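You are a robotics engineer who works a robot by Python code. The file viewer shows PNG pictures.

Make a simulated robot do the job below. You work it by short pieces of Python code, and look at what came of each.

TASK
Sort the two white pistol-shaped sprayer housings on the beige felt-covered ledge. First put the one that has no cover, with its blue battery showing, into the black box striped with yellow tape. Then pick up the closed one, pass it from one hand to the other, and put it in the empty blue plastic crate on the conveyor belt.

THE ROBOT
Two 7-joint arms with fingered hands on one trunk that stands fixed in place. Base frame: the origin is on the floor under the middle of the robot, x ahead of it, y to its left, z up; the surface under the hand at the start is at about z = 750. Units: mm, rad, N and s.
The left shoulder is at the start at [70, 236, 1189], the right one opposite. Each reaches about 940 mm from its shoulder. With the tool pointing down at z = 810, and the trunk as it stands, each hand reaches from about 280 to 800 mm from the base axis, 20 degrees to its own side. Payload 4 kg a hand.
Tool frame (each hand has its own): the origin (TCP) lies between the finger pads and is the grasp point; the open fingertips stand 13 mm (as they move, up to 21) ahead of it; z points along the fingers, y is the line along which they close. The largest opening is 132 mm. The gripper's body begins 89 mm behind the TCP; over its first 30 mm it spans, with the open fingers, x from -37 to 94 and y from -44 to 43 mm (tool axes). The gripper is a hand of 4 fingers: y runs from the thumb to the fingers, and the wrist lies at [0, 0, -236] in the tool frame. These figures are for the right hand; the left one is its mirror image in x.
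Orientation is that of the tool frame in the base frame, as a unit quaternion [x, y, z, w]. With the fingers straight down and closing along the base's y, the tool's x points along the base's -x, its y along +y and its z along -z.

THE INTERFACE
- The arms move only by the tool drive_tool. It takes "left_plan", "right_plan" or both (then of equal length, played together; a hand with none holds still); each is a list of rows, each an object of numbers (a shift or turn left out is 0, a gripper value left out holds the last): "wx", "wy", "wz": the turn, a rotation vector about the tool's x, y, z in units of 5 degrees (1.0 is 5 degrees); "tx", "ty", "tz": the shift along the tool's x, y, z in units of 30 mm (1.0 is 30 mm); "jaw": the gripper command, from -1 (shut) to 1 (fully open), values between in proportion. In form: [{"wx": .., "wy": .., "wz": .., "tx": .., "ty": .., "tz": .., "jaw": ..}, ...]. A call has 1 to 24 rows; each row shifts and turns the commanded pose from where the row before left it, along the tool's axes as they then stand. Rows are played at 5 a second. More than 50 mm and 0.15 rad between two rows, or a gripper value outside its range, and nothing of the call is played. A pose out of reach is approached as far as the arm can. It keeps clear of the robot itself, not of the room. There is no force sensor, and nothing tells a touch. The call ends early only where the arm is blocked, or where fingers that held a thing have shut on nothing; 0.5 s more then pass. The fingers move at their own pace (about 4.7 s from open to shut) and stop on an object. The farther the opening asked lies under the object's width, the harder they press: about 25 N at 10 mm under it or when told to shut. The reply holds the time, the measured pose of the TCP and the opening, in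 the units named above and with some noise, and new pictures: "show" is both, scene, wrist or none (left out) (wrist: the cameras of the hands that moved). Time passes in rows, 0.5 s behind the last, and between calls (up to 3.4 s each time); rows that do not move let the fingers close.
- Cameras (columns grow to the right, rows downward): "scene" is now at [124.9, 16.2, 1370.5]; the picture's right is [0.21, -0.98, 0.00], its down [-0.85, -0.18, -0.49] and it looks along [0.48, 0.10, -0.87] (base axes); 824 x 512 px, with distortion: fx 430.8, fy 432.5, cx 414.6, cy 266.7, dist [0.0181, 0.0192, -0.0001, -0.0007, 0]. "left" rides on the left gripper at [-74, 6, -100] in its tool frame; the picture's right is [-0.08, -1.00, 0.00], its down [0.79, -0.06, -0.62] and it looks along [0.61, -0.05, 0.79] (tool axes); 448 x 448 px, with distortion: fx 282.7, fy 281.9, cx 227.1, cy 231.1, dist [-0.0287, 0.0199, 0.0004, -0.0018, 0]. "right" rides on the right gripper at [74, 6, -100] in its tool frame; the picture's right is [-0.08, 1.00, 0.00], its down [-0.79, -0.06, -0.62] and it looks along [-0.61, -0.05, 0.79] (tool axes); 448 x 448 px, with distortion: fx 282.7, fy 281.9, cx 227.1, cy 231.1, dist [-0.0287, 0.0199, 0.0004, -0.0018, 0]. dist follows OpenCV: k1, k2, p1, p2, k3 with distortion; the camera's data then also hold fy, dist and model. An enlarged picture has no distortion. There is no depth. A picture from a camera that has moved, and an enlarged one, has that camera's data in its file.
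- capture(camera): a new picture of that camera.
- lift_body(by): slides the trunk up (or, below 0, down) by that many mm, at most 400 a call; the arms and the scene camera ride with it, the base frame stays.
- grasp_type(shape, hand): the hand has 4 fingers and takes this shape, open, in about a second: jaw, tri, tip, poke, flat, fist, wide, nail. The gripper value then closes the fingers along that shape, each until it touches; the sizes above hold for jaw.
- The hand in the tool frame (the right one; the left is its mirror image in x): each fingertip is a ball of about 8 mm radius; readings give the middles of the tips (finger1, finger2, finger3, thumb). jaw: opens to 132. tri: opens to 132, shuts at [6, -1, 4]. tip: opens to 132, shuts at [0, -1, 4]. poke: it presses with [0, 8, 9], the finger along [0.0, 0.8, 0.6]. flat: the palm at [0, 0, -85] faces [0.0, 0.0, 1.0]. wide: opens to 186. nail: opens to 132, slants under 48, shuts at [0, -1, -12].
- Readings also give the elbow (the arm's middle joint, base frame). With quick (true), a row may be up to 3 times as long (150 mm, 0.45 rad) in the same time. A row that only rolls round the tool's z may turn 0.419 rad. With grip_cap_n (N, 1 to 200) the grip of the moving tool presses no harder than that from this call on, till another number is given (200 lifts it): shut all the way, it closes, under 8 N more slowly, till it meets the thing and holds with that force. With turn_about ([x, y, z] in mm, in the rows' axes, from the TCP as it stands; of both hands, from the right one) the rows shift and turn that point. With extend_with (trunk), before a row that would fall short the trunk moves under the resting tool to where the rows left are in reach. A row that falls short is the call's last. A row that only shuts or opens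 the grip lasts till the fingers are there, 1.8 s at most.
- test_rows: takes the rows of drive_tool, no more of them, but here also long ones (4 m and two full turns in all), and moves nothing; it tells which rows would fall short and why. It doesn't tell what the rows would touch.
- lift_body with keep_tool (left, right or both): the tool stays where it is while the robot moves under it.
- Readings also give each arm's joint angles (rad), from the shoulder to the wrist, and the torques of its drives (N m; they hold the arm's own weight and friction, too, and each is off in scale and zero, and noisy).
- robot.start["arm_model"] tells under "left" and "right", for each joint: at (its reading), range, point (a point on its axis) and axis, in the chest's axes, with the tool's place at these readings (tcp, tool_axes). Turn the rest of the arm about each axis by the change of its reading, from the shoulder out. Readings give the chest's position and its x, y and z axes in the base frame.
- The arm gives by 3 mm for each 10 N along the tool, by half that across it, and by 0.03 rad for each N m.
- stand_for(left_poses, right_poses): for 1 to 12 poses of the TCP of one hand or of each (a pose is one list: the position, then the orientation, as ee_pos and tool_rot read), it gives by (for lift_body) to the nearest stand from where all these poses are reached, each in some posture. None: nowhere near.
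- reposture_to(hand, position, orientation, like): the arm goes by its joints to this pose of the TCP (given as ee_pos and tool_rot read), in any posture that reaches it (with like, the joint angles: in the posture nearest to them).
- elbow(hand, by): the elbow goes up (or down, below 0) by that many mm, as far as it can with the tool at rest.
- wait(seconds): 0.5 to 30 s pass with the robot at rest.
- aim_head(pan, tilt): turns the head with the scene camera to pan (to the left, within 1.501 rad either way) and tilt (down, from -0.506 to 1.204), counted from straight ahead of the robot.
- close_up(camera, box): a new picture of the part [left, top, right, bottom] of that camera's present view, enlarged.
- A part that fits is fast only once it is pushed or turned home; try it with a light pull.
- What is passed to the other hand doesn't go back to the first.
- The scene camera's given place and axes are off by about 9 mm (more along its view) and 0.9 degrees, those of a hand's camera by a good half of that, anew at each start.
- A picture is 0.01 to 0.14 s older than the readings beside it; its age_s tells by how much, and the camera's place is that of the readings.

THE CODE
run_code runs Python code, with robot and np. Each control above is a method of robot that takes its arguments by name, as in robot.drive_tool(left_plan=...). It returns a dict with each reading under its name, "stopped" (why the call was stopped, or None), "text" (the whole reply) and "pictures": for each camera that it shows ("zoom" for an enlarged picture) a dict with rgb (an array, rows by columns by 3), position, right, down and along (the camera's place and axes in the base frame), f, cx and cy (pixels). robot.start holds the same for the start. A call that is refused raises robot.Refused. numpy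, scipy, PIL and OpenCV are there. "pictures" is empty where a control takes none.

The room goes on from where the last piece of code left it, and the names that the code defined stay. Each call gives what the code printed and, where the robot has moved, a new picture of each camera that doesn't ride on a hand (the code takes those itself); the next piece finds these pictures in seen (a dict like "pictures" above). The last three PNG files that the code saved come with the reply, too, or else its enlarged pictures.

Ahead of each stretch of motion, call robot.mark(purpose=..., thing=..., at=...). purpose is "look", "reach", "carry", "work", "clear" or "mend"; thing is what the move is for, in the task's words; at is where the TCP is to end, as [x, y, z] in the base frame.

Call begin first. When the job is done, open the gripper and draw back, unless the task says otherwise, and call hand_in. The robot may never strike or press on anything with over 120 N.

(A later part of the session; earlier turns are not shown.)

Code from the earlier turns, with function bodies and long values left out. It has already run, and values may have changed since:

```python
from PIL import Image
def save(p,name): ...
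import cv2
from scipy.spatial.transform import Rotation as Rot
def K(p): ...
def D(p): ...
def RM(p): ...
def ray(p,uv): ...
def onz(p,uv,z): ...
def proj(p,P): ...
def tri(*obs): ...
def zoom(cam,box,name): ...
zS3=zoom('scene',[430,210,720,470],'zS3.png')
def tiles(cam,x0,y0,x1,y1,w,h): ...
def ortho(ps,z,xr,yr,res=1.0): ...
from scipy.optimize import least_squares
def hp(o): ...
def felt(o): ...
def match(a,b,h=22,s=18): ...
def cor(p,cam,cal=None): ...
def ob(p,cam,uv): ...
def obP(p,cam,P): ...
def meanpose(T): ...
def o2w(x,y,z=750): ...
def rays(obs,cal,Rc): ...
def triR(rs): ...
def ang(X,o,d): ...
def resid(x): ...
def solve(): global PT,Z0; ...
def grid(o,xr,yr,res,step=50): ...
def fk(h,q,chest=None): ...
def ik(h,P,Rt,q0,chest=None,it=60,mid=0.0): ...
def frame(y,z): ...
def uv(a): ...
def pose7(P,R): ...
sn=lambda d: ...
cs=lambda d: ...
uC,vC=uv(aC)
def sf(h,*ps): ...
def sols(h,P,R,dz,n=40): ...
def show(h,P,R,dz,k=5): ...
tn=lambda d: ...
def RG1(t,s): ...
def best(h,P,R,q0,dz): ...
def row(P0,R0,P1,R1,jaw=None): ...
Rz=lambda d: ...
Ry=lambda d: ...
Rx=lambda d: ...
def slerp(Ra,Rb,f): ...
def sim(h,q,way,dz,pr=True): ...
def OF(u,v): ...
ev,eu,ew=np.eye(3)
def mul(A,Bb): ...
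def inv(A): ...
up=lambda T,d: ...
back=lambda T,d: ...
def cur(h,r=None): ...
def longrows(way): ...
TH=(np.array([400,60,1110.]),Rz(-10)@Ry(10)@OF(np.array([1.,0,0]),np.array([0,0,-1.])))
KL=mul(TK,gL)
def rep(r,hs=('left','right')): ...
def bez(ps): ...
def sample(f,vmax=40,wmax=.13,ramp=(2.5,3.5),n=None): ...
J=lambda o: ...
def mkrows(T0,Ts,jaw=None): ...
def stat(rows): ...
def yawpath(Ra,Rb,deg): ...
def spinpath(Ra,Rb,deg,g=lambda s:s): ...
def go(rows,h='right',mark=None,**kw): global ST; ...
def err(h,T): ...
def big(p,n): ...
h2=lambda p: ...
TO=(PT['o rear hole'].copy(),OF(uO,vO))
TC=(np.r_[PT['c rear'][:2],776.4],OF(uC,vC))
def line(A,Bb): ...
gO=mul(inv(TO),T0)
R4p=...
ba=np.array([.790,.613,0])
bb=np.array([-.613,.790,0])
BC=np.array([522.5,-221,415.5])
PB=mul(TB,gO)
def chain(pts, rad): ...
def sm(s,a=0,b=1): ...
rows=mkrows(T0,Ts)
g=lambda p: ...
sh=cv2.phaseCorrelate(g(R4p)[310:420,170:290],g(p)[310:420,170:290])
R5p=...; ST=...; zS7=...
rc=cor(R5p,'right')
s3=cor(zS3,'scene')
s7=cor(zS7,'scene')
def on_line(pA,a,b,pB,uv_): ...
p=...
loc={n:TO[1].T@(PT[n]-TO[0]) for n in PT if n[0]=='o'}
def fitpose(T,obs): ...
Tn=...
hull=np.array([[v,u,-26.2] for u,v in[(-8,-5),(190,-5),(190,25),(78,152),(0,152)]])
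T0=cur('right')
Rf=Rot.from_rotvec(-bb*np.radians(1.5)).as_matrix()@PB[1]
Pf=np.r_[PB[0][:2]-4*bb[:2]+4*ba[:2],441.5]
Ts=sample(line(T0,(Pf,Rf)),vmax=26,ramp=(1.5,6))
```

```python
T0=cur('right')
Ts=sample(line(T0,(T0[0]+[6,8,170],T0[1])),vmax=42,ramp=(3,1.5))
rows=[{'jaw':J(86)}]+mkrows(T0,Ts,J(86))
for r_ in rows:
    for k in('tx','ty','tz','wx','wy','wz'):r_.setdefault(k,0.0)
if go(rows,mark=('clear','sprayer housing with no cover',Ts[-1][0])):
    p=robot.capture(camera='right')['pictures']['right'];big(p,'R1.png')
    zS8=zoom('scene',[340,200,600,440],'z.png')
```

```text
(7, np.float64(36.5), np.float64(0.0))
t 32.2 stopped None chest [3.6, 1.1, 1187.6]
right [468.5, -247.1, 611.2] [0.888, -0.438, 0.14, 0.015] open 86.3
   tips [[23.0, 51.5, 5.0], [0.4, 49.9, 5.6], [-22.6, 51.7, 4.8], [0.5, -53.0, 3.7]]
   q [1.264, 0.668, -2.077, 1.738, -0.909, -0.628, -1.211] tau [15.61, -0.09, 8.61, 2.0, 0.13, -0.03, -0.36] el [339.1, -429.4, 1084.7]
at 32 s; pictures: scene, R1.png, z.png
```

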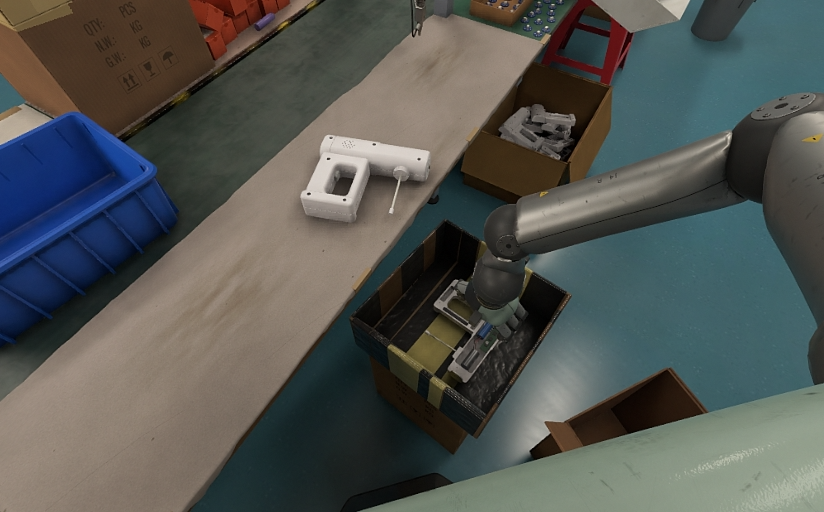

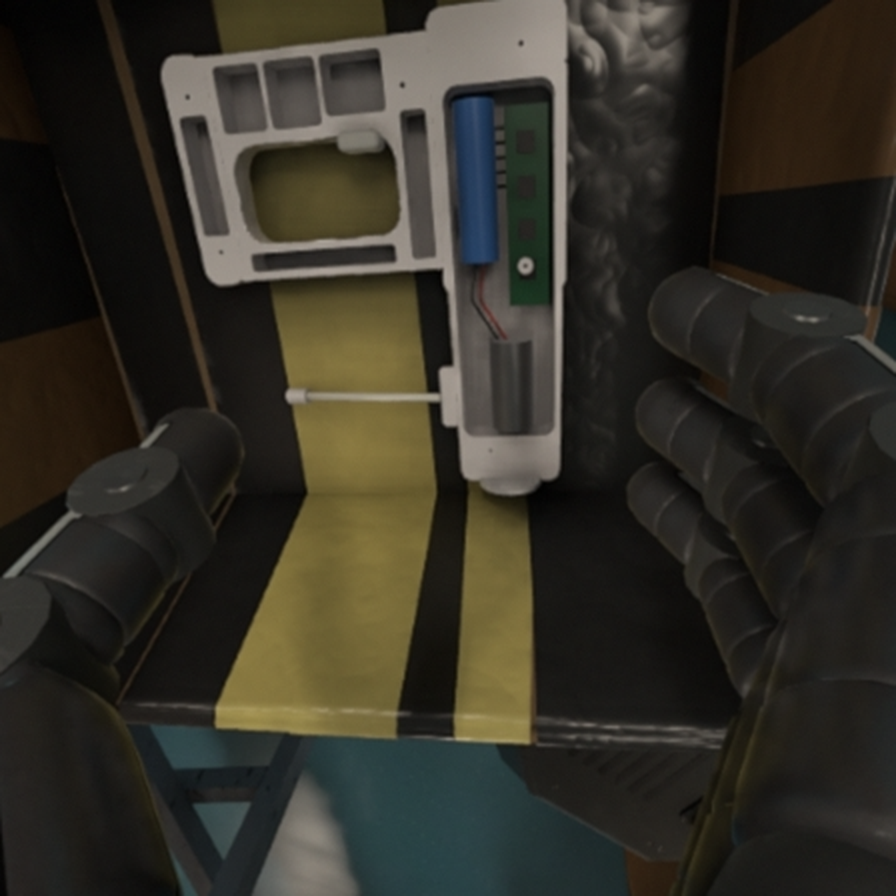

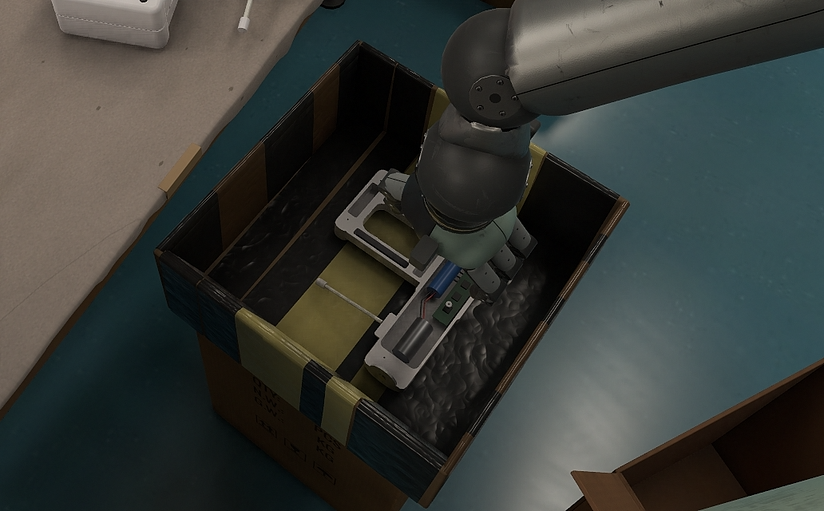

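```python
gR=(111*eu+9.5*ev+4.5*ew,frame(-ev,-ew*cs(20)-eu*sn(20)))
G2=mul(TC,gR);PG2=back(G2,85);print(G2[0],PG2[0])
T0=cur('right')
pb=bez([T0[0],[480,-250,850],[610,-220,925],PG2[0]]);rb=spinpath(T0[1],G2[1],244)
Ts=sample(lambda s:(pb(s),rb(s)),n=24,vmax=40,wmax=.2,ramp=(2,3))
tp=np.array(ST['right_fingertips'])
for T in Ts[1::2]:
    H=tp@T[1].T+T[0];print(T[0].round(),'ledge gap',((482-H[:,0]-H[:,1])/2**.5).min().round(),'zmin',H[:,2].min().round())
print(robot.test_rows(right_plan=longrows([T0]+Ts[1::2]+[G2,PG2]))['text'][:300])
if go(mkrows(T0,Ts,J(86)),mark=('reach','closed sprayer housing',G2[0]),quick=True):
    err('right',PG2);R7p=robot.capture(camera='right')['pictures']['right'];big(R7p,'R1.png')
```

```text
[ 754.055 -113.774  780.9  ] [ 741.322 -139.909  860.774]
[ 472. -247.  657.] ledge gap 133.0 zmin 639.0
[ 482. -246.  711.] ledge gap 137.0 zmin 693.0
[ 496. -243.  757.] ledge gap 142.0 zmin 740.0
[ 515. -238.  796.] ledge gap 123.0 zmin 780.0
[ 538. -232.  828.] ledge gap 85.0 zmin 816.0
[ 563. -223.  852.] ledge gap 49.0 zmin 845.0
[ 592. -213.  869.] ledge gap 17.0 zmin 856.0
[ 623. -201.  880.] ledge gap -11.0 zmin 863.0
[ 655. -186.  883.] ledge gap -46.0 zmin 866.0
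[ 689. -169.  879.] ledge gap -81.0 zmin 866.0
[ 724. -150.  869.] ledge gap -110.0 zmin 861.0
[ 741. -140.  861.] ledge gap -123.0 zmin 849.0
every row is in reach
right fingertips at the last pose, as now bent (base frame): [[799.0, -140.0, 862.0], [788.0, -159.0, 854.0], [779.0, -179.0, 846.0], [695.0, -114.0, 856.0]]
(24, np.float64(30.0), np.float64(0.192))
t 37.6 stopped None chest [4.9, 1.3, 1187.6]
right [743.4, -140.5, 857.8] [0.837, 0.52, 0.144, -0.093] open 86.3
   tips [[23.0, 51.5, 5.0], [0.4, 49.9, 5.6], [-22.6, 51.7, 4.8], [0.5, -53.0, 3.7]]
   q [1.517, 0.251, -1.55, 0.607, -1.278, 0.204, 2.407] tau [25.34, -0.96, 7.9, 0.72, 0.71, 0.33, -0.28] el [416.0, -292.6, 1169.9]
err [ 2.1 -0.6 -3. ] [-0.23  0.26 -0.36]
at 38 s; pictures: scene, R1.png
```

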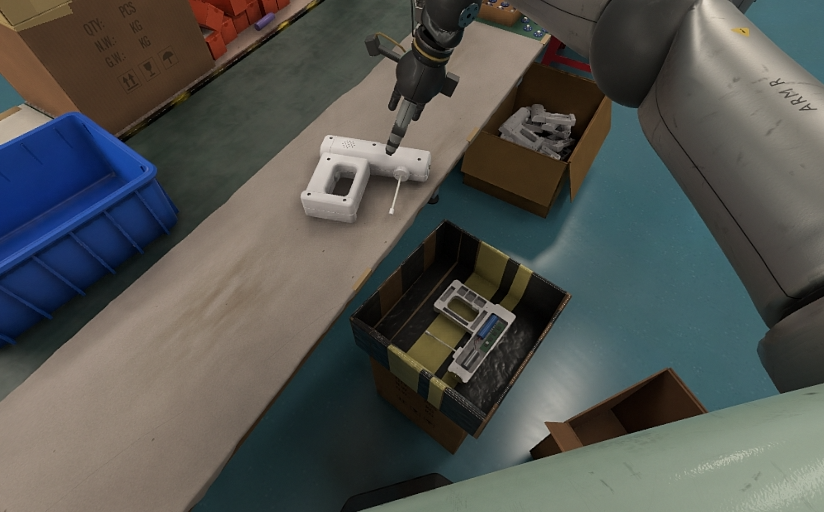

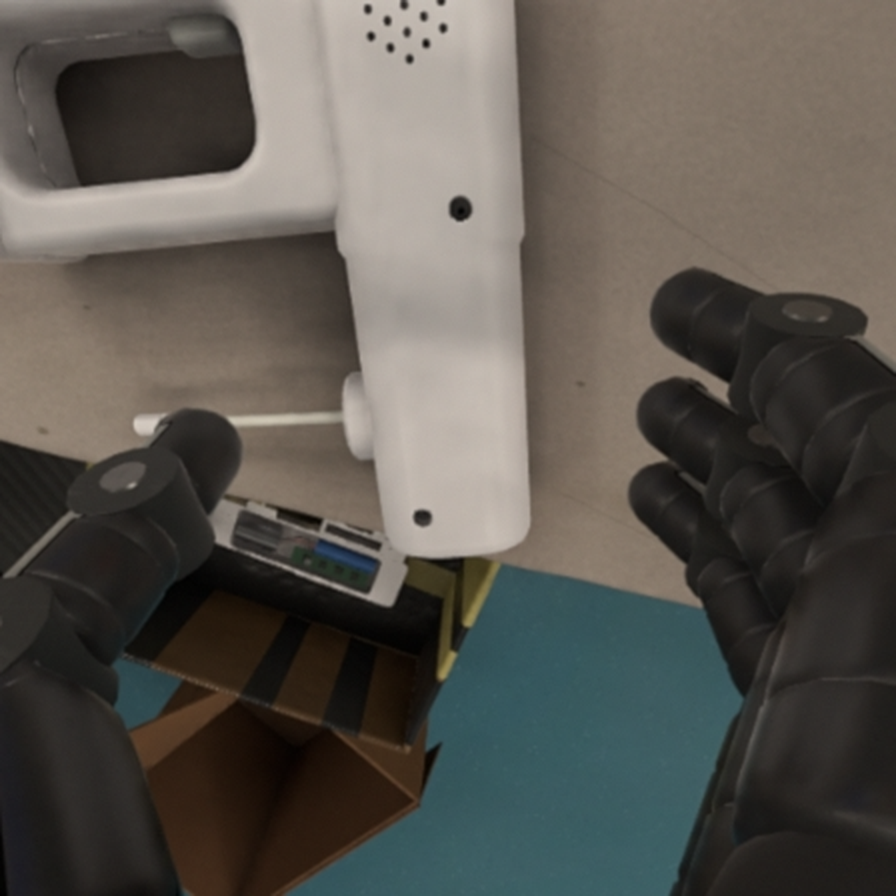

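```python
rc=cor(R7p,'right');ds=[]
for n,p in[('c mid',(460,208.5)),('c nose',(422.5,518))]:
    d=onz(rc,h2(p),PT[n][2])-PT[n];ds.append(d);print(n,d,d@uC,d@vC)
d=np.mean(ds,0)
Zr=lambda j:dict(tx=0.,ty=0.,tz=0.,wx=0.,wy=0.,wz=0.,jaw=float(j))
if np.linalg.norm(d)<5:
    TC=(TC[0]+d,TC[1]);G2=mul(TC,gR);T0=cur('right')
    Ts=sample(line(T0,G2),vmax=22,ramp=(1.5,3))
    if go(mkrows(T0,Ts,J(86))+[Zr(-1),Zr(-1)],mark=('reach','closed sprayer housing',G2[0])):
        err('right',G2);R8p=robot.capture(camera='right')['pictures']['right'];big(R8p,'R1.png')
        zoom('scene',[280,70,480,235],'z.png')
```

```text
c mid [-3.014 -1.083  0.   ] 2.293502103832017 2.235086804263006
c nose [-3.399 -0.409  0.   ] 1.8564861690572578 2.876168059151284
(8, np.float64(17.5), np.float64(0.002))
t 41.9 stopped None chest [5.0, 1.6, 1187.5]
right [752.8, -112.0, 780.6] [0.833, 0.524, 0.149, -0.094] open 49.5
   tips [[22.5, 32.7, 4.6], [0.2, 32.9, 5.7], [-23.3, 31.9, 5.4], [-0.3, -33.4, 3.6]]
   q [1.431, 0.03, -1.861, 0.286, -1.075, 0.489, 2.421] tau [26.21, -1.7, 5.44, -2.16, 0.87, 0.32, -0.34] el [409.3, -213.5, 1131.0]
err [ 2.   2.5 -0.3] [-0.14 -0.3   0.29]
at 42 s; pictures: scene, R1.png, z.png
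```

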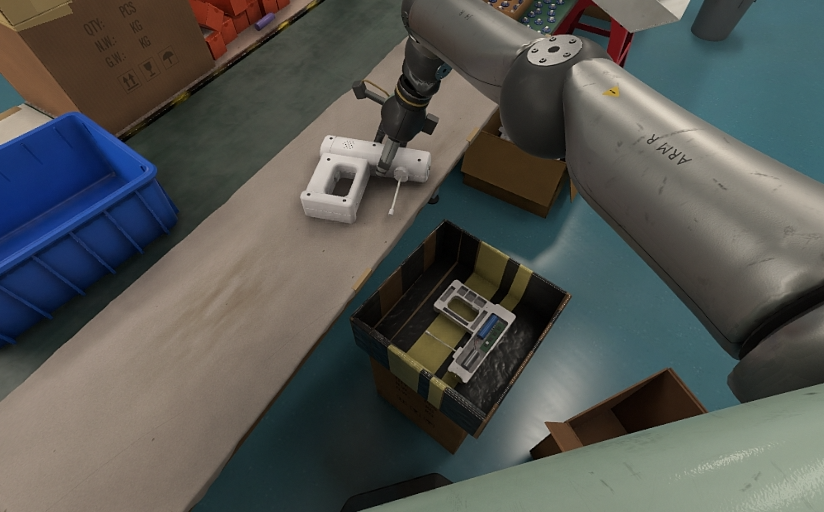

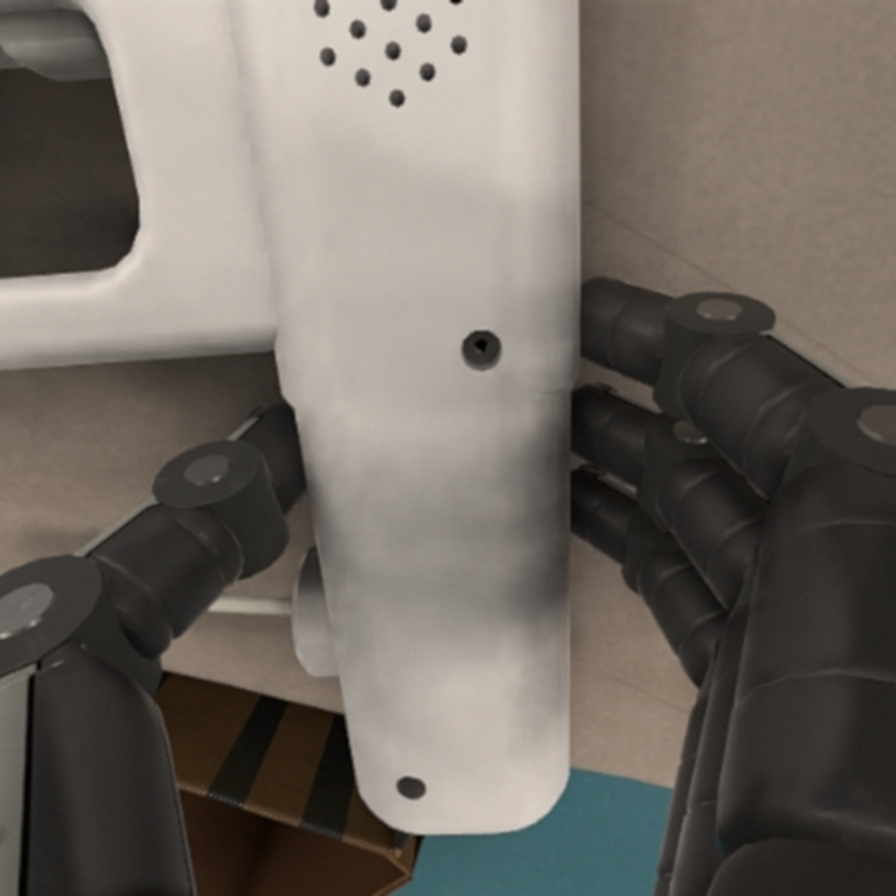

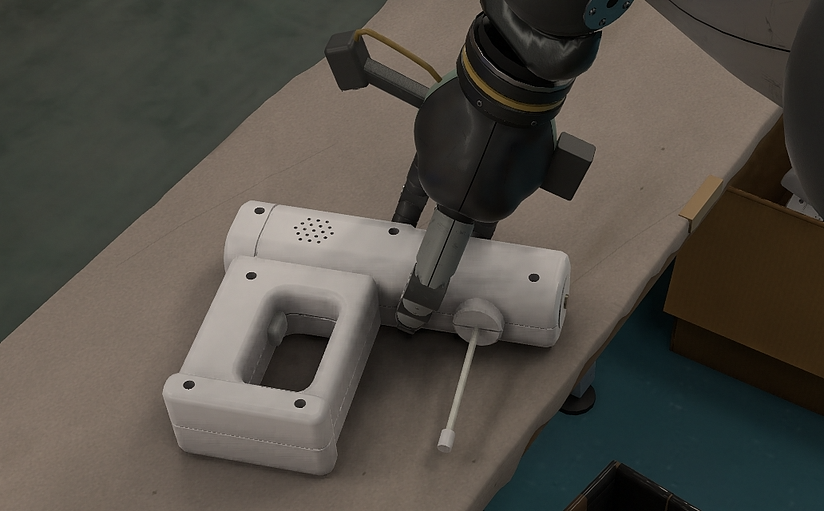

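```python
rc=cor(R8p,'right');ds=[]
for n,p in[('c mid',(481.5,350)),('c nose',(411,788))]:
    d=onz(rc,h2(p),PT[n][2])-(TC[0]+TC[1]@loc[n]);ds.append(d);print(n,d@uC,d@vC)
TC2=(TC[0]+np.mean(ds,0),TC[1]);T0=cur('right');gRa=mul(inv(TC2),T0);print(gRa[0])
for n,p in[('c g1',(397,98)),('c g2',(328,57)),('c g3',(459,45))]:
    loc[n]=TC2[1].T@(onz(rc,h2(p),802.6)-TC2[0])
Ts=sample(line(T0,(T0[0]+[-20,0,55],T0[1])),vmax=15,ramp=(3,1.5))
if go(mkrows(T0,Ts),mark=('carry','closed sprayer housing',mul(TH,gRa)[0])):
    R9p=robot.capture(camera='right')['pictures']['right'];big(R9p,'R1.png')
    zS9=zoom('scene',[280,60,480,225],'z.png')
```

```text
c mid 0.3632565293783938 0.9646628473996629
c nose 1.1835813184009887 2.1403730763269304
[  7.297 107.106   4.2  ]
(6, np.float64(12.5), np.float64(0.0))
t 44.2 stopped None chest [5.3, 1.2, 1188.1]
right [731.4, -113.3, 837.6] [0.834, 0.524, 0.148, -0.093] open 49.5
   tips [[22.5, 32.7, 4.6], [0.2, 32.9, 5.7], [-23.3, 31.9, 5.4], [-0.3, -33.4, 3.6]]
   q [1.496, 0.286, -1.599, 0.778, -1.192, 0.188, 2.536] tau [26.65, -1.54, 9.86, 0.66, 0.86, 0.55, -0.21] el [407.9, -304.4, 1158.3]
at 44 s; pictures: scene, R1.png, z.png
```

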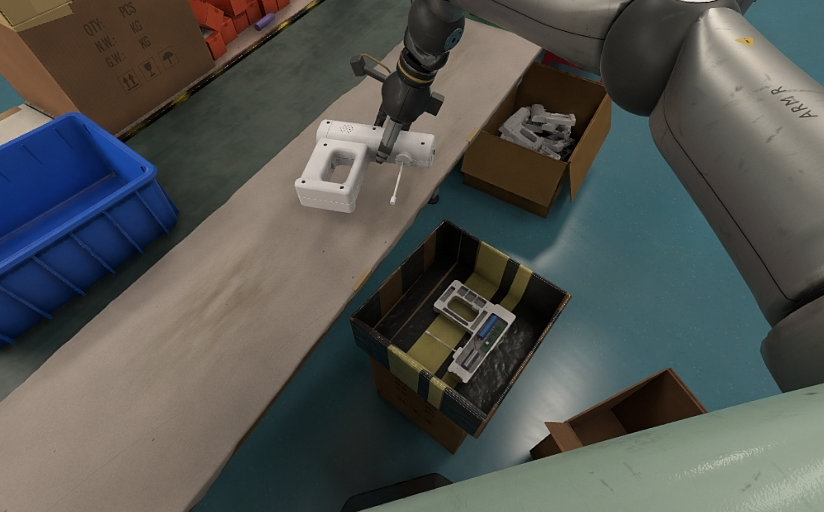

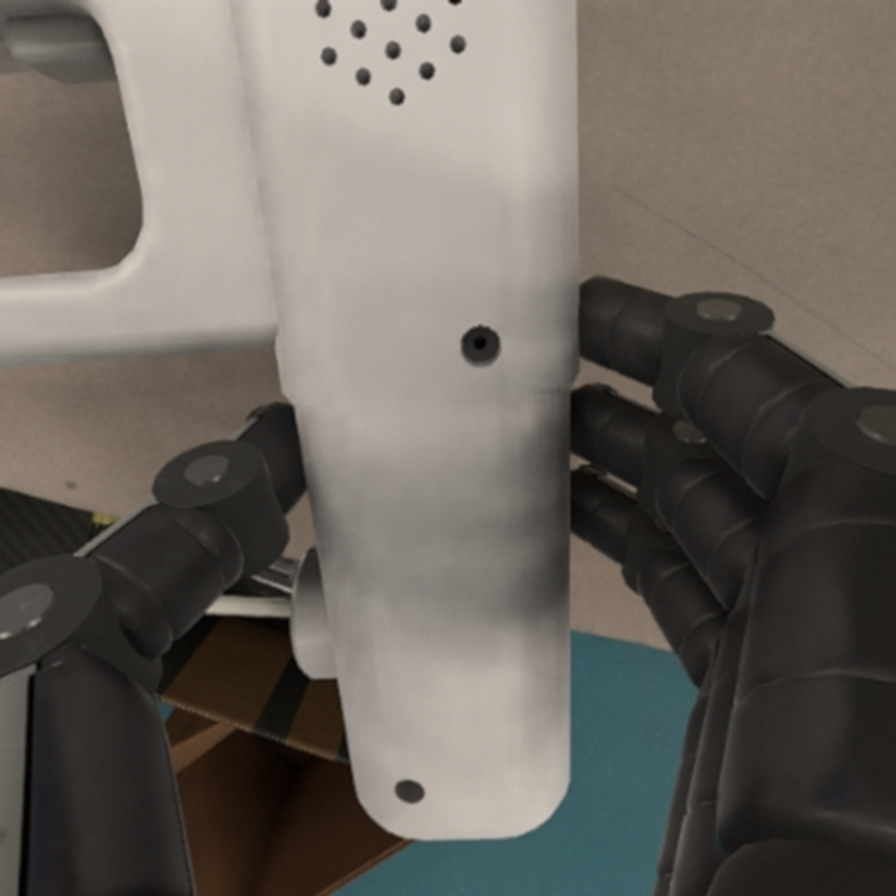

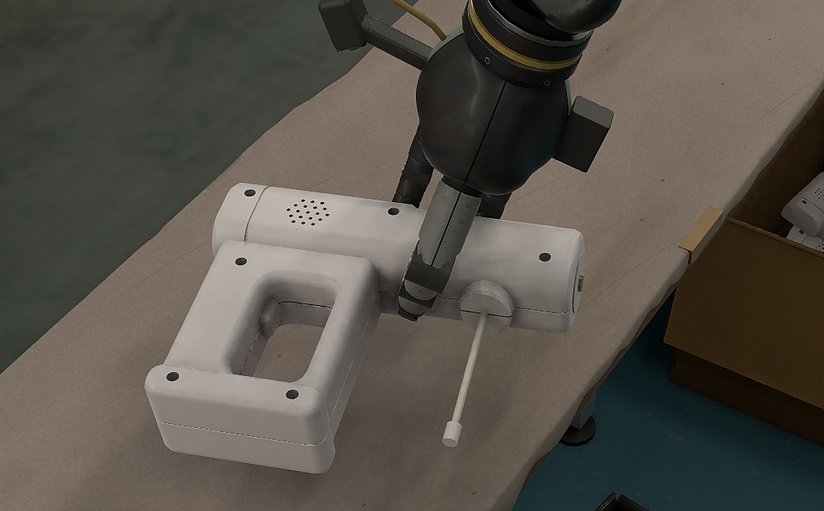

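```python
TH=(np.array([430,70,1090.]),Rz(-10)@Ry(10)@OF(np.array([1.,0,0]),np.array([0,0,-1.])))
gL=(38.5*eu+73*ev-4.5*ew,frame(-eu,ew*cs(12)+ev*sn(12)))
HR=mul(TH,gRa);HL=mul(TH,gL);PHL=back(HL,115)
T0=cur('right');L0_=cur('left')
wr=[T0,(T0[0]*.5+HR[0]*.5+[0,-20,20],slerp(T0[1],HR[1],.5)),HR,HR,back(HR,140)];wl=[L0_,L0_,PHL,HL,HL,(KL[0]+[-40,-60,190],KL[1]),up(KL,140),KL,up(KL,170)]
wr+=[wr[-1]]*(len(wl)-len(wr))
t1=robot.test_rows(left_plan=longrows(wl),right_plan=longrows(wr))['text'];print(t1[:400])
pb=bez([T0[0],T0[0]+[-70,10,140],HR[0]])
Tr=sample(lambda s:(pb(s),slerp(T0[1],HR[1],s)),vmax=30,wmax=.13,ramp=(3,3))
Tl=sample(line(L0_,PHL),n=len(Tr),ramp=(3,3))
hull=np.array([[v,u,w] for u,v in[(-15,-19),(200,-16),(200,35),(149,131),(85,158),(-8,158)] for w in(-27,27)])
print([int((hull@o[1].T+o[0])[:,2].min()) for T in Tr for o in[mul(T,inv(gRa))]])
rr=mkrows(T0,Tr);lr=mkrows(L0_,Tl,J(118));print(stat(rr),stat(lr))
t2=robot.test_rows(left_plan=lr,right_plan=rr)['text'];print(t2[:400])
if 'every row' in t1 and 'every row' in t2:
    robot.mark(purpose='carry',thing='closed sprayer housing, to pass it to the left hand',at=[float(x) for x in HR[0]])
    ST=robot.drive_tool(left_plan=lr,right_plan=rr);rep(ST);err('right',HR);err('left',PHL)
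    ST=robot.aim_head(pan=0.38,tilt=0.72)
    R10=robot.capture(camera='right')['pictures']['right'];big(R10,'R1.png')
    L10=robot.capture(camera='left')['pictures']['left'];big(L10,'L1.png')
```

```text
left hand would fall short: row 2, 3, 4, 5, 6, 7, 8 (row 2: joint 3, 5 at its end (1 is at the shoulder); short by 128.0 mm and 0.0 rad; another posture of the arm reaches the last pose; with extend_with the robot looks for a place from which the rows are in reach)
left fingertips at the last pose, as now bent (base frame): [[638.0, 580.0, 948.0], [621.0, 566.0, 944.0], [603.0, 552.0, 939.0], [715
[808, 812, 817, 822, 827, 832, 837, 842, 848, 854, 861, 869, 877, 887, 896, 903, 911, 916, 919]
(19, np.float64(24.4), np.float64(0.127)) (19, np.float64(12.8), np.float64(0.0))
left hand would fall short: row 9, 10, 11, 12, 13, 14, 15, 16 (row 9: joint 3, 5 at its end (1 is at the shoulder); short by 14.0 mm and 0.0 rad; another posture of the arm reaches the last pose; with extend_with the robot looks for a place from which the rows are in reach)
left fingertips at the last pose, as now bent (base frame): [[403.0, 194.0, 1027.0], [406.0, 188.0, 1049.0], [409.0, 183.0, 1
at 44 s; pictures: scene
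```

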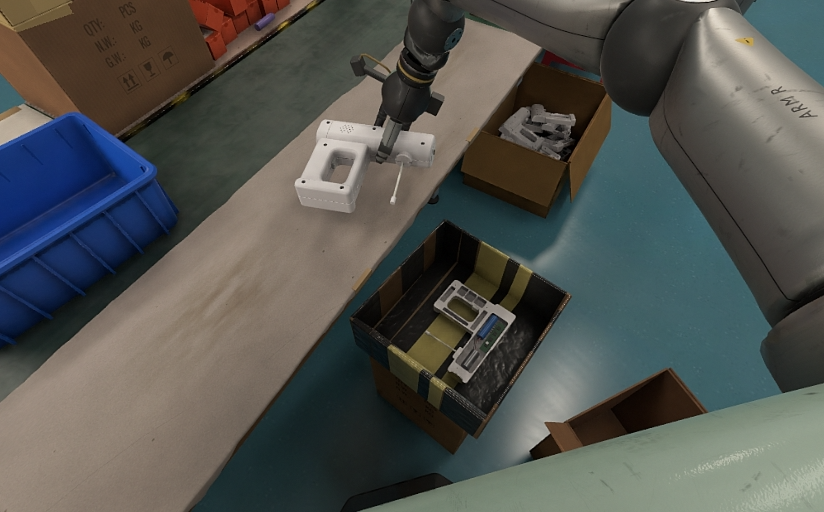

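```python
qL=np.array(ST['left_joint angles']);ch=np.array(ST['chest position']);print(qL)
def jpath(h,qa,qb,Ta,Tb):
    A=fk(h,qa,ch)[:2];Bb=fk(h,qb,ch)[:2];ea=mul(inv(A),Ta);eb=mul(inv(Bb),Tb)
    def f(s):
        p,R=fk(h,qa+(qb-qa)*s,ch)[:2];T=mul((p,R),line(ea,eb)(s));return (T[0],Rot.from_matrix(T[1]).as_matrix())
    return f
cands=[]
for seed in([1.9,1.2,-2.2,1.8,0.2,1.1,0],[1.6,1.1,-1.9,1.8,0,1.1,-.1],[1.3,1.1,-1.6,1.8,-.1,1.1,-.2],[1.0,1.0,-1.3,1.8,-.1,1.1,-.2]):
    qb,e=ik('left',*PHL,seed,ch)
    Tl=sample(jpath('left',qL,qb,L0_,PHL),n=len(Tr),ramp=(3,3));lr=mkrows(L0_,Tl,J(118))
    t=robot.test_rows(left_plan=lr+longrows([PHL,HL,(KL[0]+[-40,-60,190],KL[1]),up(KL,140),KL,up(KL,170)]),right_plan=rr+longrows([HR,HR]+[back(HR,140)]*4))['text']
    print(qb,round(e,2),stat(lr),Tl[9][0].round(),t.split('\n')[0][:200]);cands.append((qb,lr,t))
```

```text
[ 1.963  1.377 -2.232  1.395  0.693  1.789  0.574]
[ 1.962  1.154 -2.349  1.76   0.056  1.2   -0.154] 0.0 (19, np.float64(13.5), np.float64(0.019)) [ 489.  265. 1098.] every row is in reach
[ 1.792  1.2   -2.073  1.757 -0.218  1.197 -0.307] 0.0 (19, np.float64(13.8), np.float64(0.024)) [ 494.  264. 1101.] every row is in reach
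[ 1.598  1.216 -1.789  1.744 -0.453  1.183 -0.438] 0.0 (19, np.float64(14.1), np.float64(0.028)) [ 500.  263. 1105.] every row is in reach
[ 1.437  1.211 -1.56   1.73  -0.629  1.164 -0.536] 0.04 (19, np.float64(14.5), np.float64(0.03)) [ 506.  262. 1108.] every row is in reach
at 44 s; pictures: scene
```

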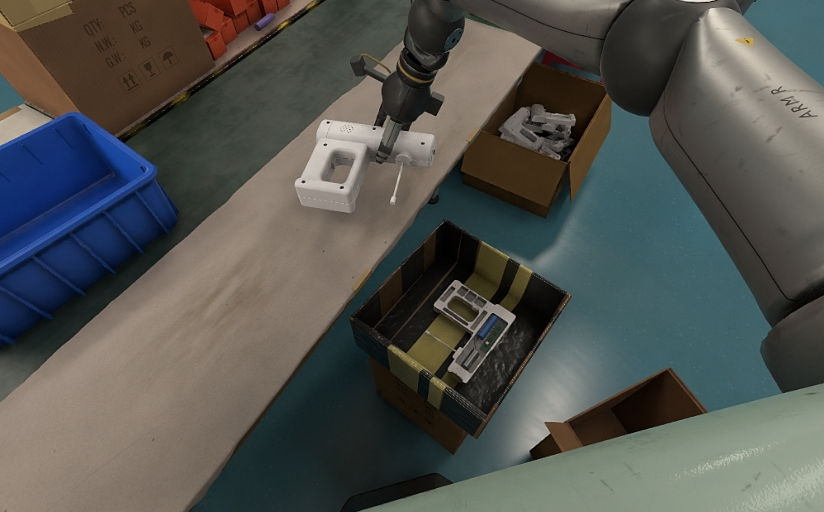

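```python
lr=cands[1][1]
robot.mark(purpose='carry',thing='closed sprayer housing, to pass it to the left hand',at=[float(x) for x in HR[0]])
ST=robot.drive_tool(left_plan=lr,right_plan=rr);rep(ST);err('right',HR);err('left',PHL)
ST=robot.aim_head(pan=0.38,tilt=0.72)
R10=robot.capture(camera='right')['pictures']['right'];big(R10,'R1.png')
L10=robot.capture(camera='left')['pictures']['left'];big(L10,'L1.png')
```

```text
t 49.2 stopped None chest [3.4, 1.6, 1186.6]
left [477.6, 180.0, 1035.2] [-0.541, 0.555, -0.351, -0.525] open 118.0
   tips [[-23.0, 66.6, 5.6], [-0.2, 66.2, 5.6], [22.8, 66.6, 6.4], [1.0, -68.0, 4.7]]
   q [2.0, 1.154, -2.398, 1.775, 0.098, 1.192, -0.126] tau [16.0, -3.46, 8.59, -0.46, 1.53, 0.16, -0.03] el [226.7, 545.5, 1234.5]
right [530.2, 46.7, 1064.8] [-0.006, 0.684, 0.719, -0.119] open 48.8
   tips [[22.5, 32.7, 4.6], [0.2, 32.9, 5.7], [-23.3, 31.9, 5.4], [-0.3, -33.4, 3.6]]
   q [1.164, 0.747, -1.342, 1.677, -0.216, 0.829, 1.347] tau [19.67, 0.03, 13.53, 3.16, 2.29, 0.81, -0.18] el [327.3, -449.4, 1087.8]
err [-1.7 -1.1  0.6] [0.33 0.09 0.21]
err [-1.7 -0.1  0.2] [-0.11 -0.19  0.31]
at 51 s; pictures: scene, R1.png, L1.png
```

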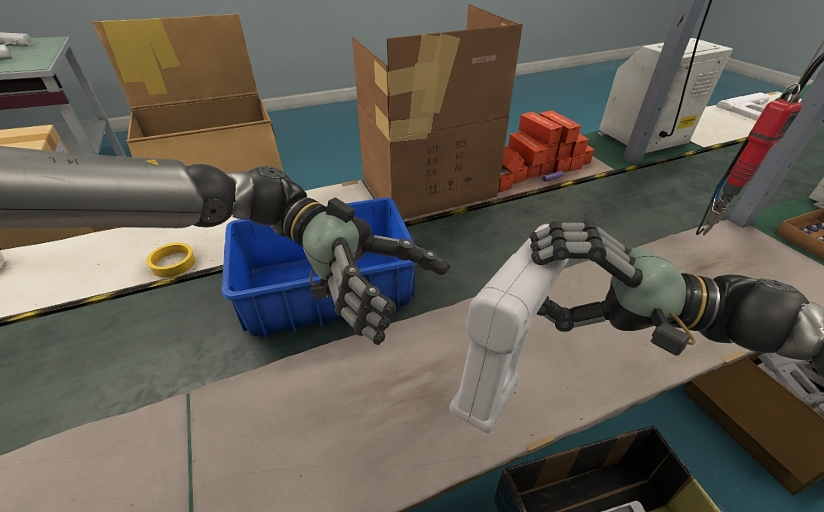

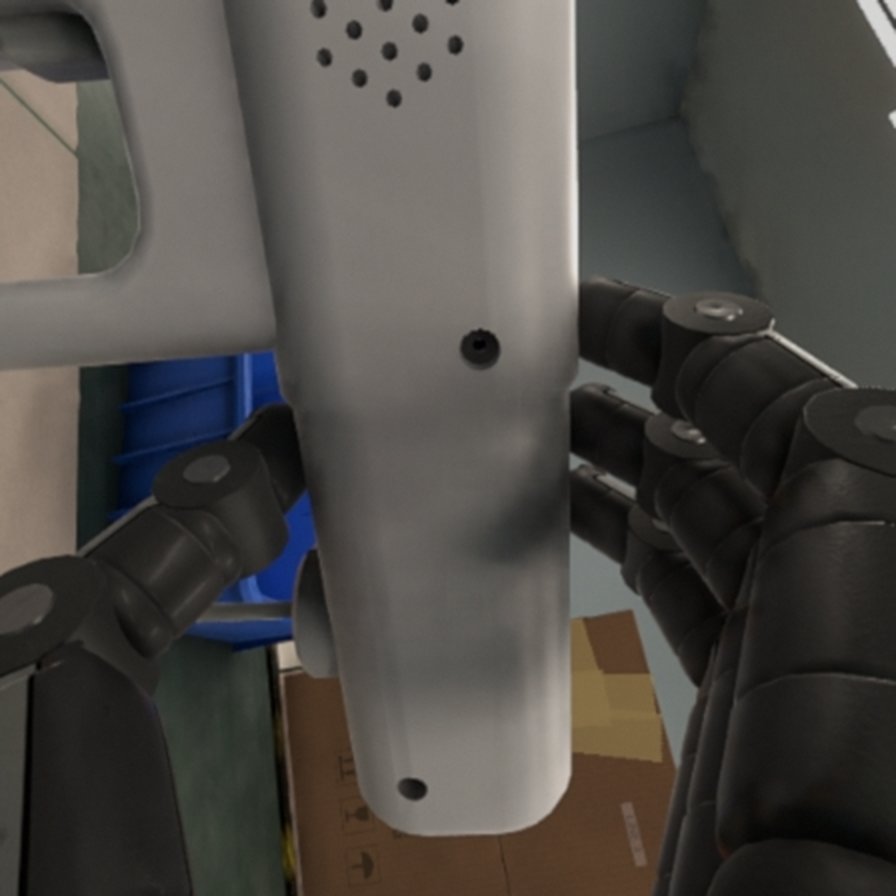

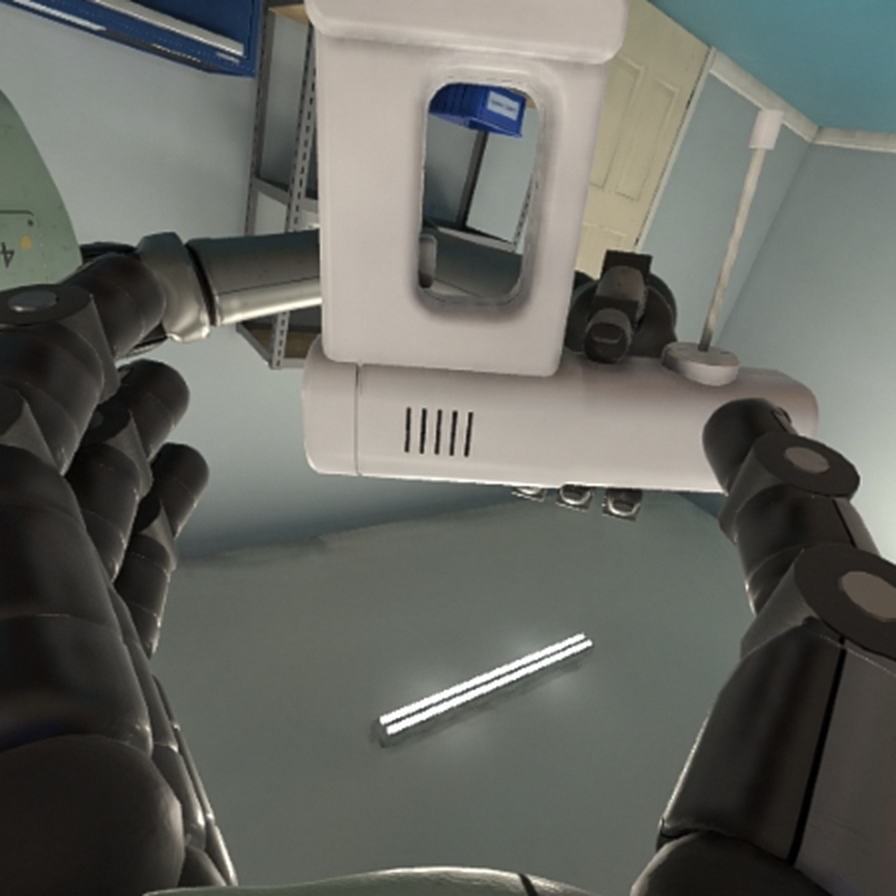

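```python
zS10=robot.close_up(camera='scene',box=[330,200,650,450])['pictures']['zoom']
TR_=cur('right');THa=mul(TR_,inv(gRa))
def W(T,pts): return np.array([[v,u,w] for u,v,w in pts],float)@T[1].T+T[0]
def overlay(p,T,sc,name,extra=()):
    im=cv2.resize(np.ascontiguousarray(p['rgb']),None,fx=sc,fy=sc,interpolation=cv2.INTER_CUBIC)
    def pl(pts,c):
        q=(proj(p,W(T,pts))+.5)*sc-.5;cv2.polylines(im,[np.round(q).astype(np.int32)],False,c,1,cv2.LINE_AA)
    o=[(-15,-19),(93,-19),(93,-16),(194,-16),(194,35),(93,35),(93,38),(85,38),(85,85),(85,135),(87,135),(87,158),(-10,158),(-10,135),(-8,135),(-8,85),(-8,38),(-15,38),(-15,-19)]
    pl([(u,v,0) for u,v in o],(255,0,0))
    for P,c in extra:
        q=(proj(p,P)[0]+.5)*sc-.5;r=8*p['f']*sc/((P-p['position'])@p['along']);cv2.circle(im,tuple(np.round(q).astype(int).tolist()),int(r),c,1,cv2.LINE_AA)
    Image.fromarray(im).save(name)
def tipsW(h,T=None):
    T=T or cur(h);return np.array(ST[h+'_fingertips'])@T[1].T+T[0]
HLa=mul(THa,gL)
ex=[(P,(0,255,0)) for P in tipsW('right')]+[(P,(255,255,0)) for P in tipsW('left',HLa)]+[(P,(0,255,255)) for P in tipsW('left')]
overlay(cor(L10,'left'),THa,2,'L1.png',ex);overlay(cor(zS10,'scene'),THa,1.5,'z.png',ex)
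print((tipsW('right')-THa[0])@THa[1]);print((tipsW('left',HLa)-THa[0])@THa[1])
```

```text
[[-25.277  84.224   7.677]
 [-25.588 104.756  -1.091]
 [-24.709 126.906  -8.962]
 [ 40.703 106.327   0.735]]
[[ 96.662 -28.1    -3.804]
 [ 74.36  -27.7     0.936]
 [ 52.029 -28.1     6.501]
 [ 72.999 106.5     0.305]]
at 51 s; pictures: L1.png, z.png
```

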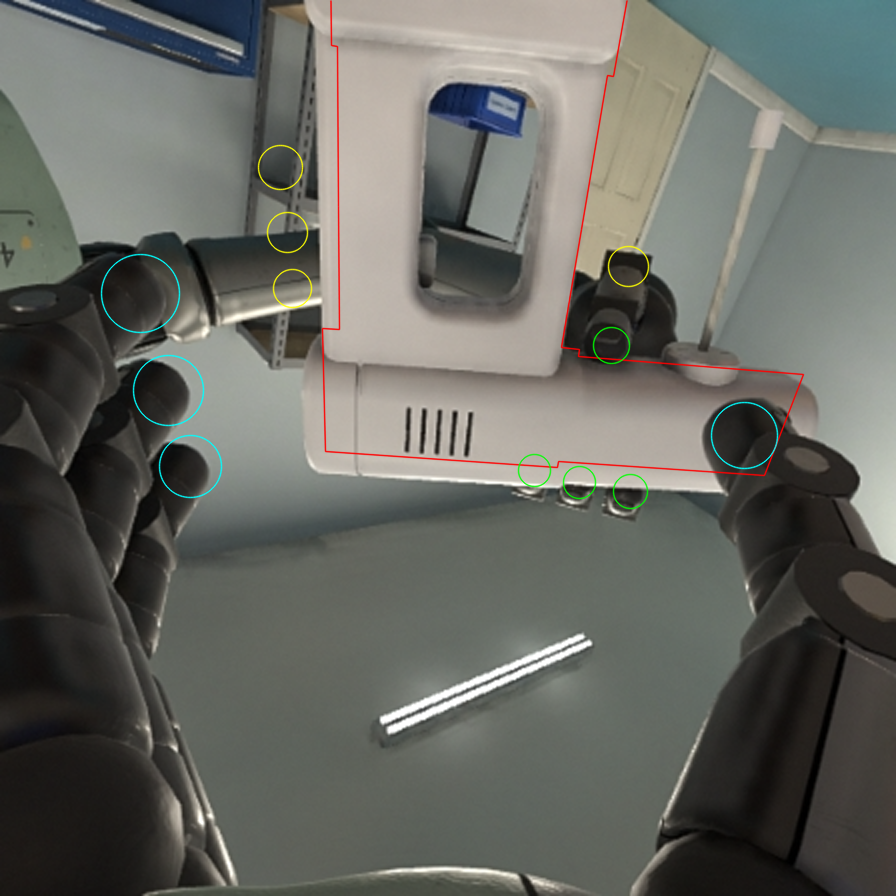

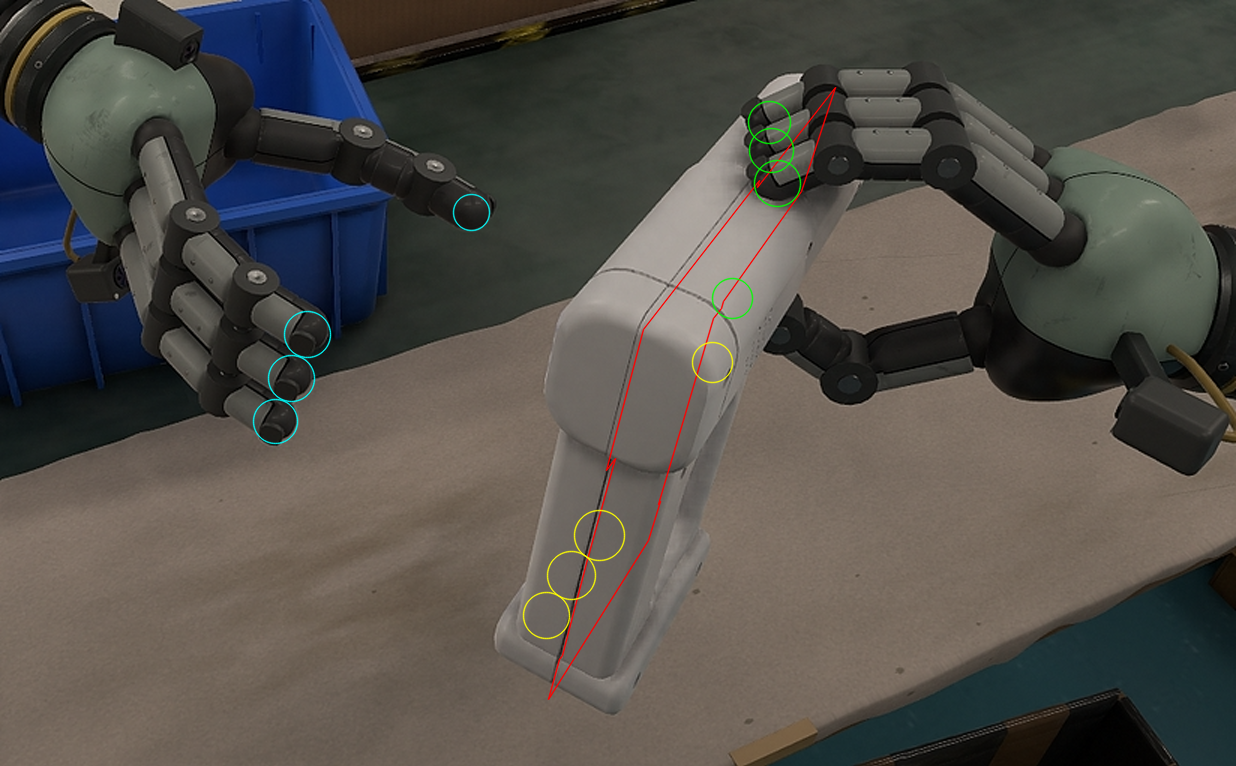

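```python
gL=(37.3*eu+75*ev-5*ew,frame(-eu,ew*cs(12)+ev*sn(12)))
HLa=mul(THa,gL);T0=cur('left')
Ts=sample(line(T0,HLa),vmax=26,ramp=(1.5,4))
if go(mkrows(T0,Ts,J(118)),h='left',mark=('reach','closed sprayer housing, in the right hand',HLa[0])):
    err('left',HLa)
    L11=robot.capture(camera='left')['pictures']['left']
    zS11=robot.close_up(camera='scene',box=[330,200,650,450])['pictures']['zoom']
    THa=mul(cur('right'),inv(gRa))
    overlay(cor(L11,'left'),THa,2,'L1.png');overlay(cor(zS11,'scene'),THa,1.5,'z.png')
    print((tipsW('left')-THa[0])@THa[1])
```

```text
(7, np.float64(22.3), np.float64(0.003))
t 52.4 stopped None chest [4.8, 0.9, 1187.8]
left [454.0, 68.8, 1012.0] [-0.539, 0.564, -0.347, -0.52] open 118.0
   tips [[-23.0, 66.6, 5.6], [-0.2, 66.2, 5.6], [22.8, 66.6, 6.4], [1.0, -68.0, 4.7]]
   q [1.742, 1.058, -2.108, 1.934, -0.038, 0.894, -0.206] tau [16.8, -0.71, 8.46, 1.16, 1.77, 0.06, -0.07] el [262.6, 524.5, 1204.8]
err [ 1.2 -1.7  2. ] [ 0.19  0.35 -0.16]
[[ 96.751 -28.225  -4.009]
 [ 74.488 -27.919   0.912]
 [ 52.203 -28.417   6.654]
 [ 72.71  106.278   0.981]]
at 52 s; pictures: scene, L1.png, z.png
```

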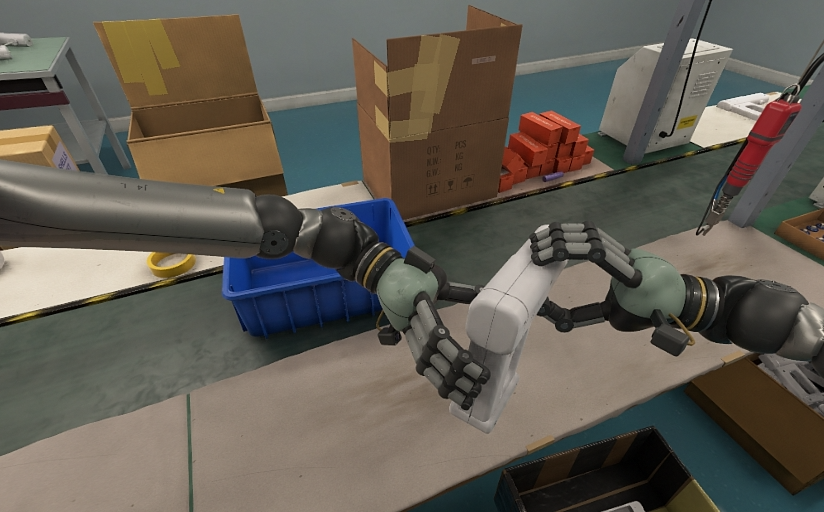

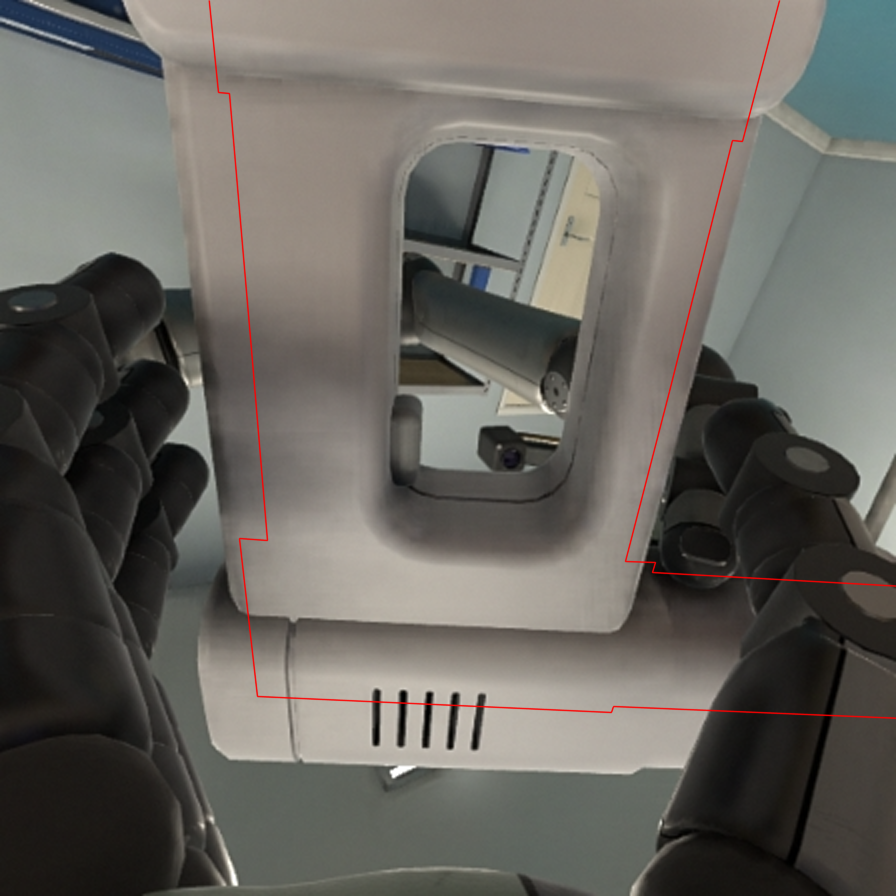

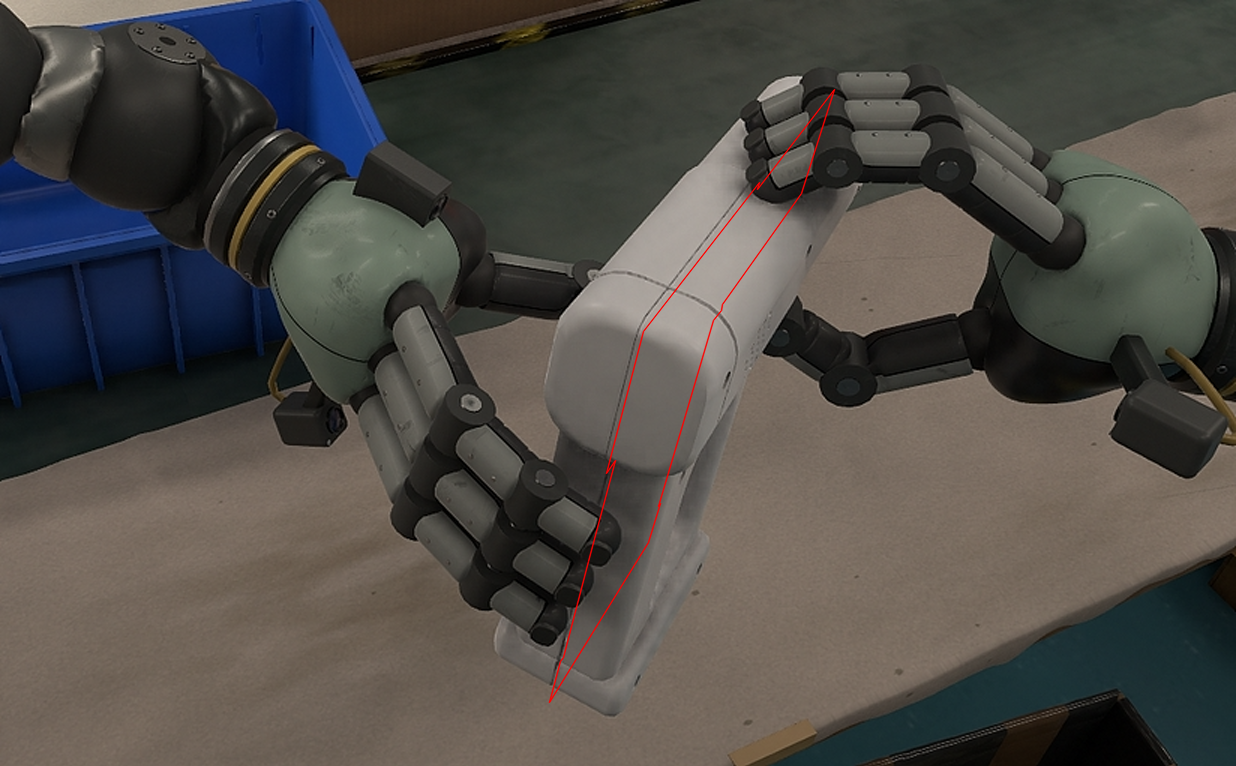

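```python
r0=Zr(-1);r0['ty']=2.0/30;r0['tx']=-1.5/30
if go([r0,Zr(-1),Zr(-1),Zr(-1),Zr(-1),Zr(-1)],h='left'):
    rep(ST,['right'])
    L12=robot.capture(camera='left')['pictures']['left'];R12=robot.capture(camera='right')['pictures']['right']
    THa=mul(cur('right'),inv(gRa))
    overlay(cor(L12,'left'),THa,2,'L1.png');big(R12,'R1.png')
    print((tipsW('left')-THa[0])@THa[1])
```

```text
(6, np.float64(2.5), np.float64(0.0))
t 54.1 stopped None chest [4.7, 1.1, 1187.8]
left [452.3, 71.0, 1010.6] [-0.54, 0.563, -0.348, -0.52] open 92.1
   tips [[-23.8, 51.5, 5.4], [0.4, 52.6, 6.1], [22.7, 51.6, 6.0], [0.4, -56.9, 4.0]]
   q [1.744, 1.065, -2.112, 1.943, -0.042, 0.892, -0.211] tau [17.35, 0.05, 8.35, 0.96, 1.68, -0.08, -0.07] el [262.3, 528.4, 1204.9]
t 54.1 stopped None chest [4.7, 1.1, 1187.8]
right [530.4, 46.4, 1064.7] [-0.006, 0.684, 0.72, -0.118] open 48.8
   tips [[22.5, 32.7, 4.6], [0.2, 32.9, 5.7], [-23.3, 31.9, 5.4], [-0.3, -33.4, 3.6]]
   q [1.162, 0.745, -1.344, 1.676, -0.216, 0.829, 1.344] tau [19.91, 0.13, 13.07, 3.28, 2.19, 1.04, -0.19] el [325.1, -447.4, 1084.7]
[[ 99.058 -15.116  -5.511]
 [ 75.562 -16.254   0.316]
 [ 53.749 -15.289   4.959]
 [ 74.957  93.246  -1.658]]
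at 54 s; pictures: scene, L1.png, R1.png
```

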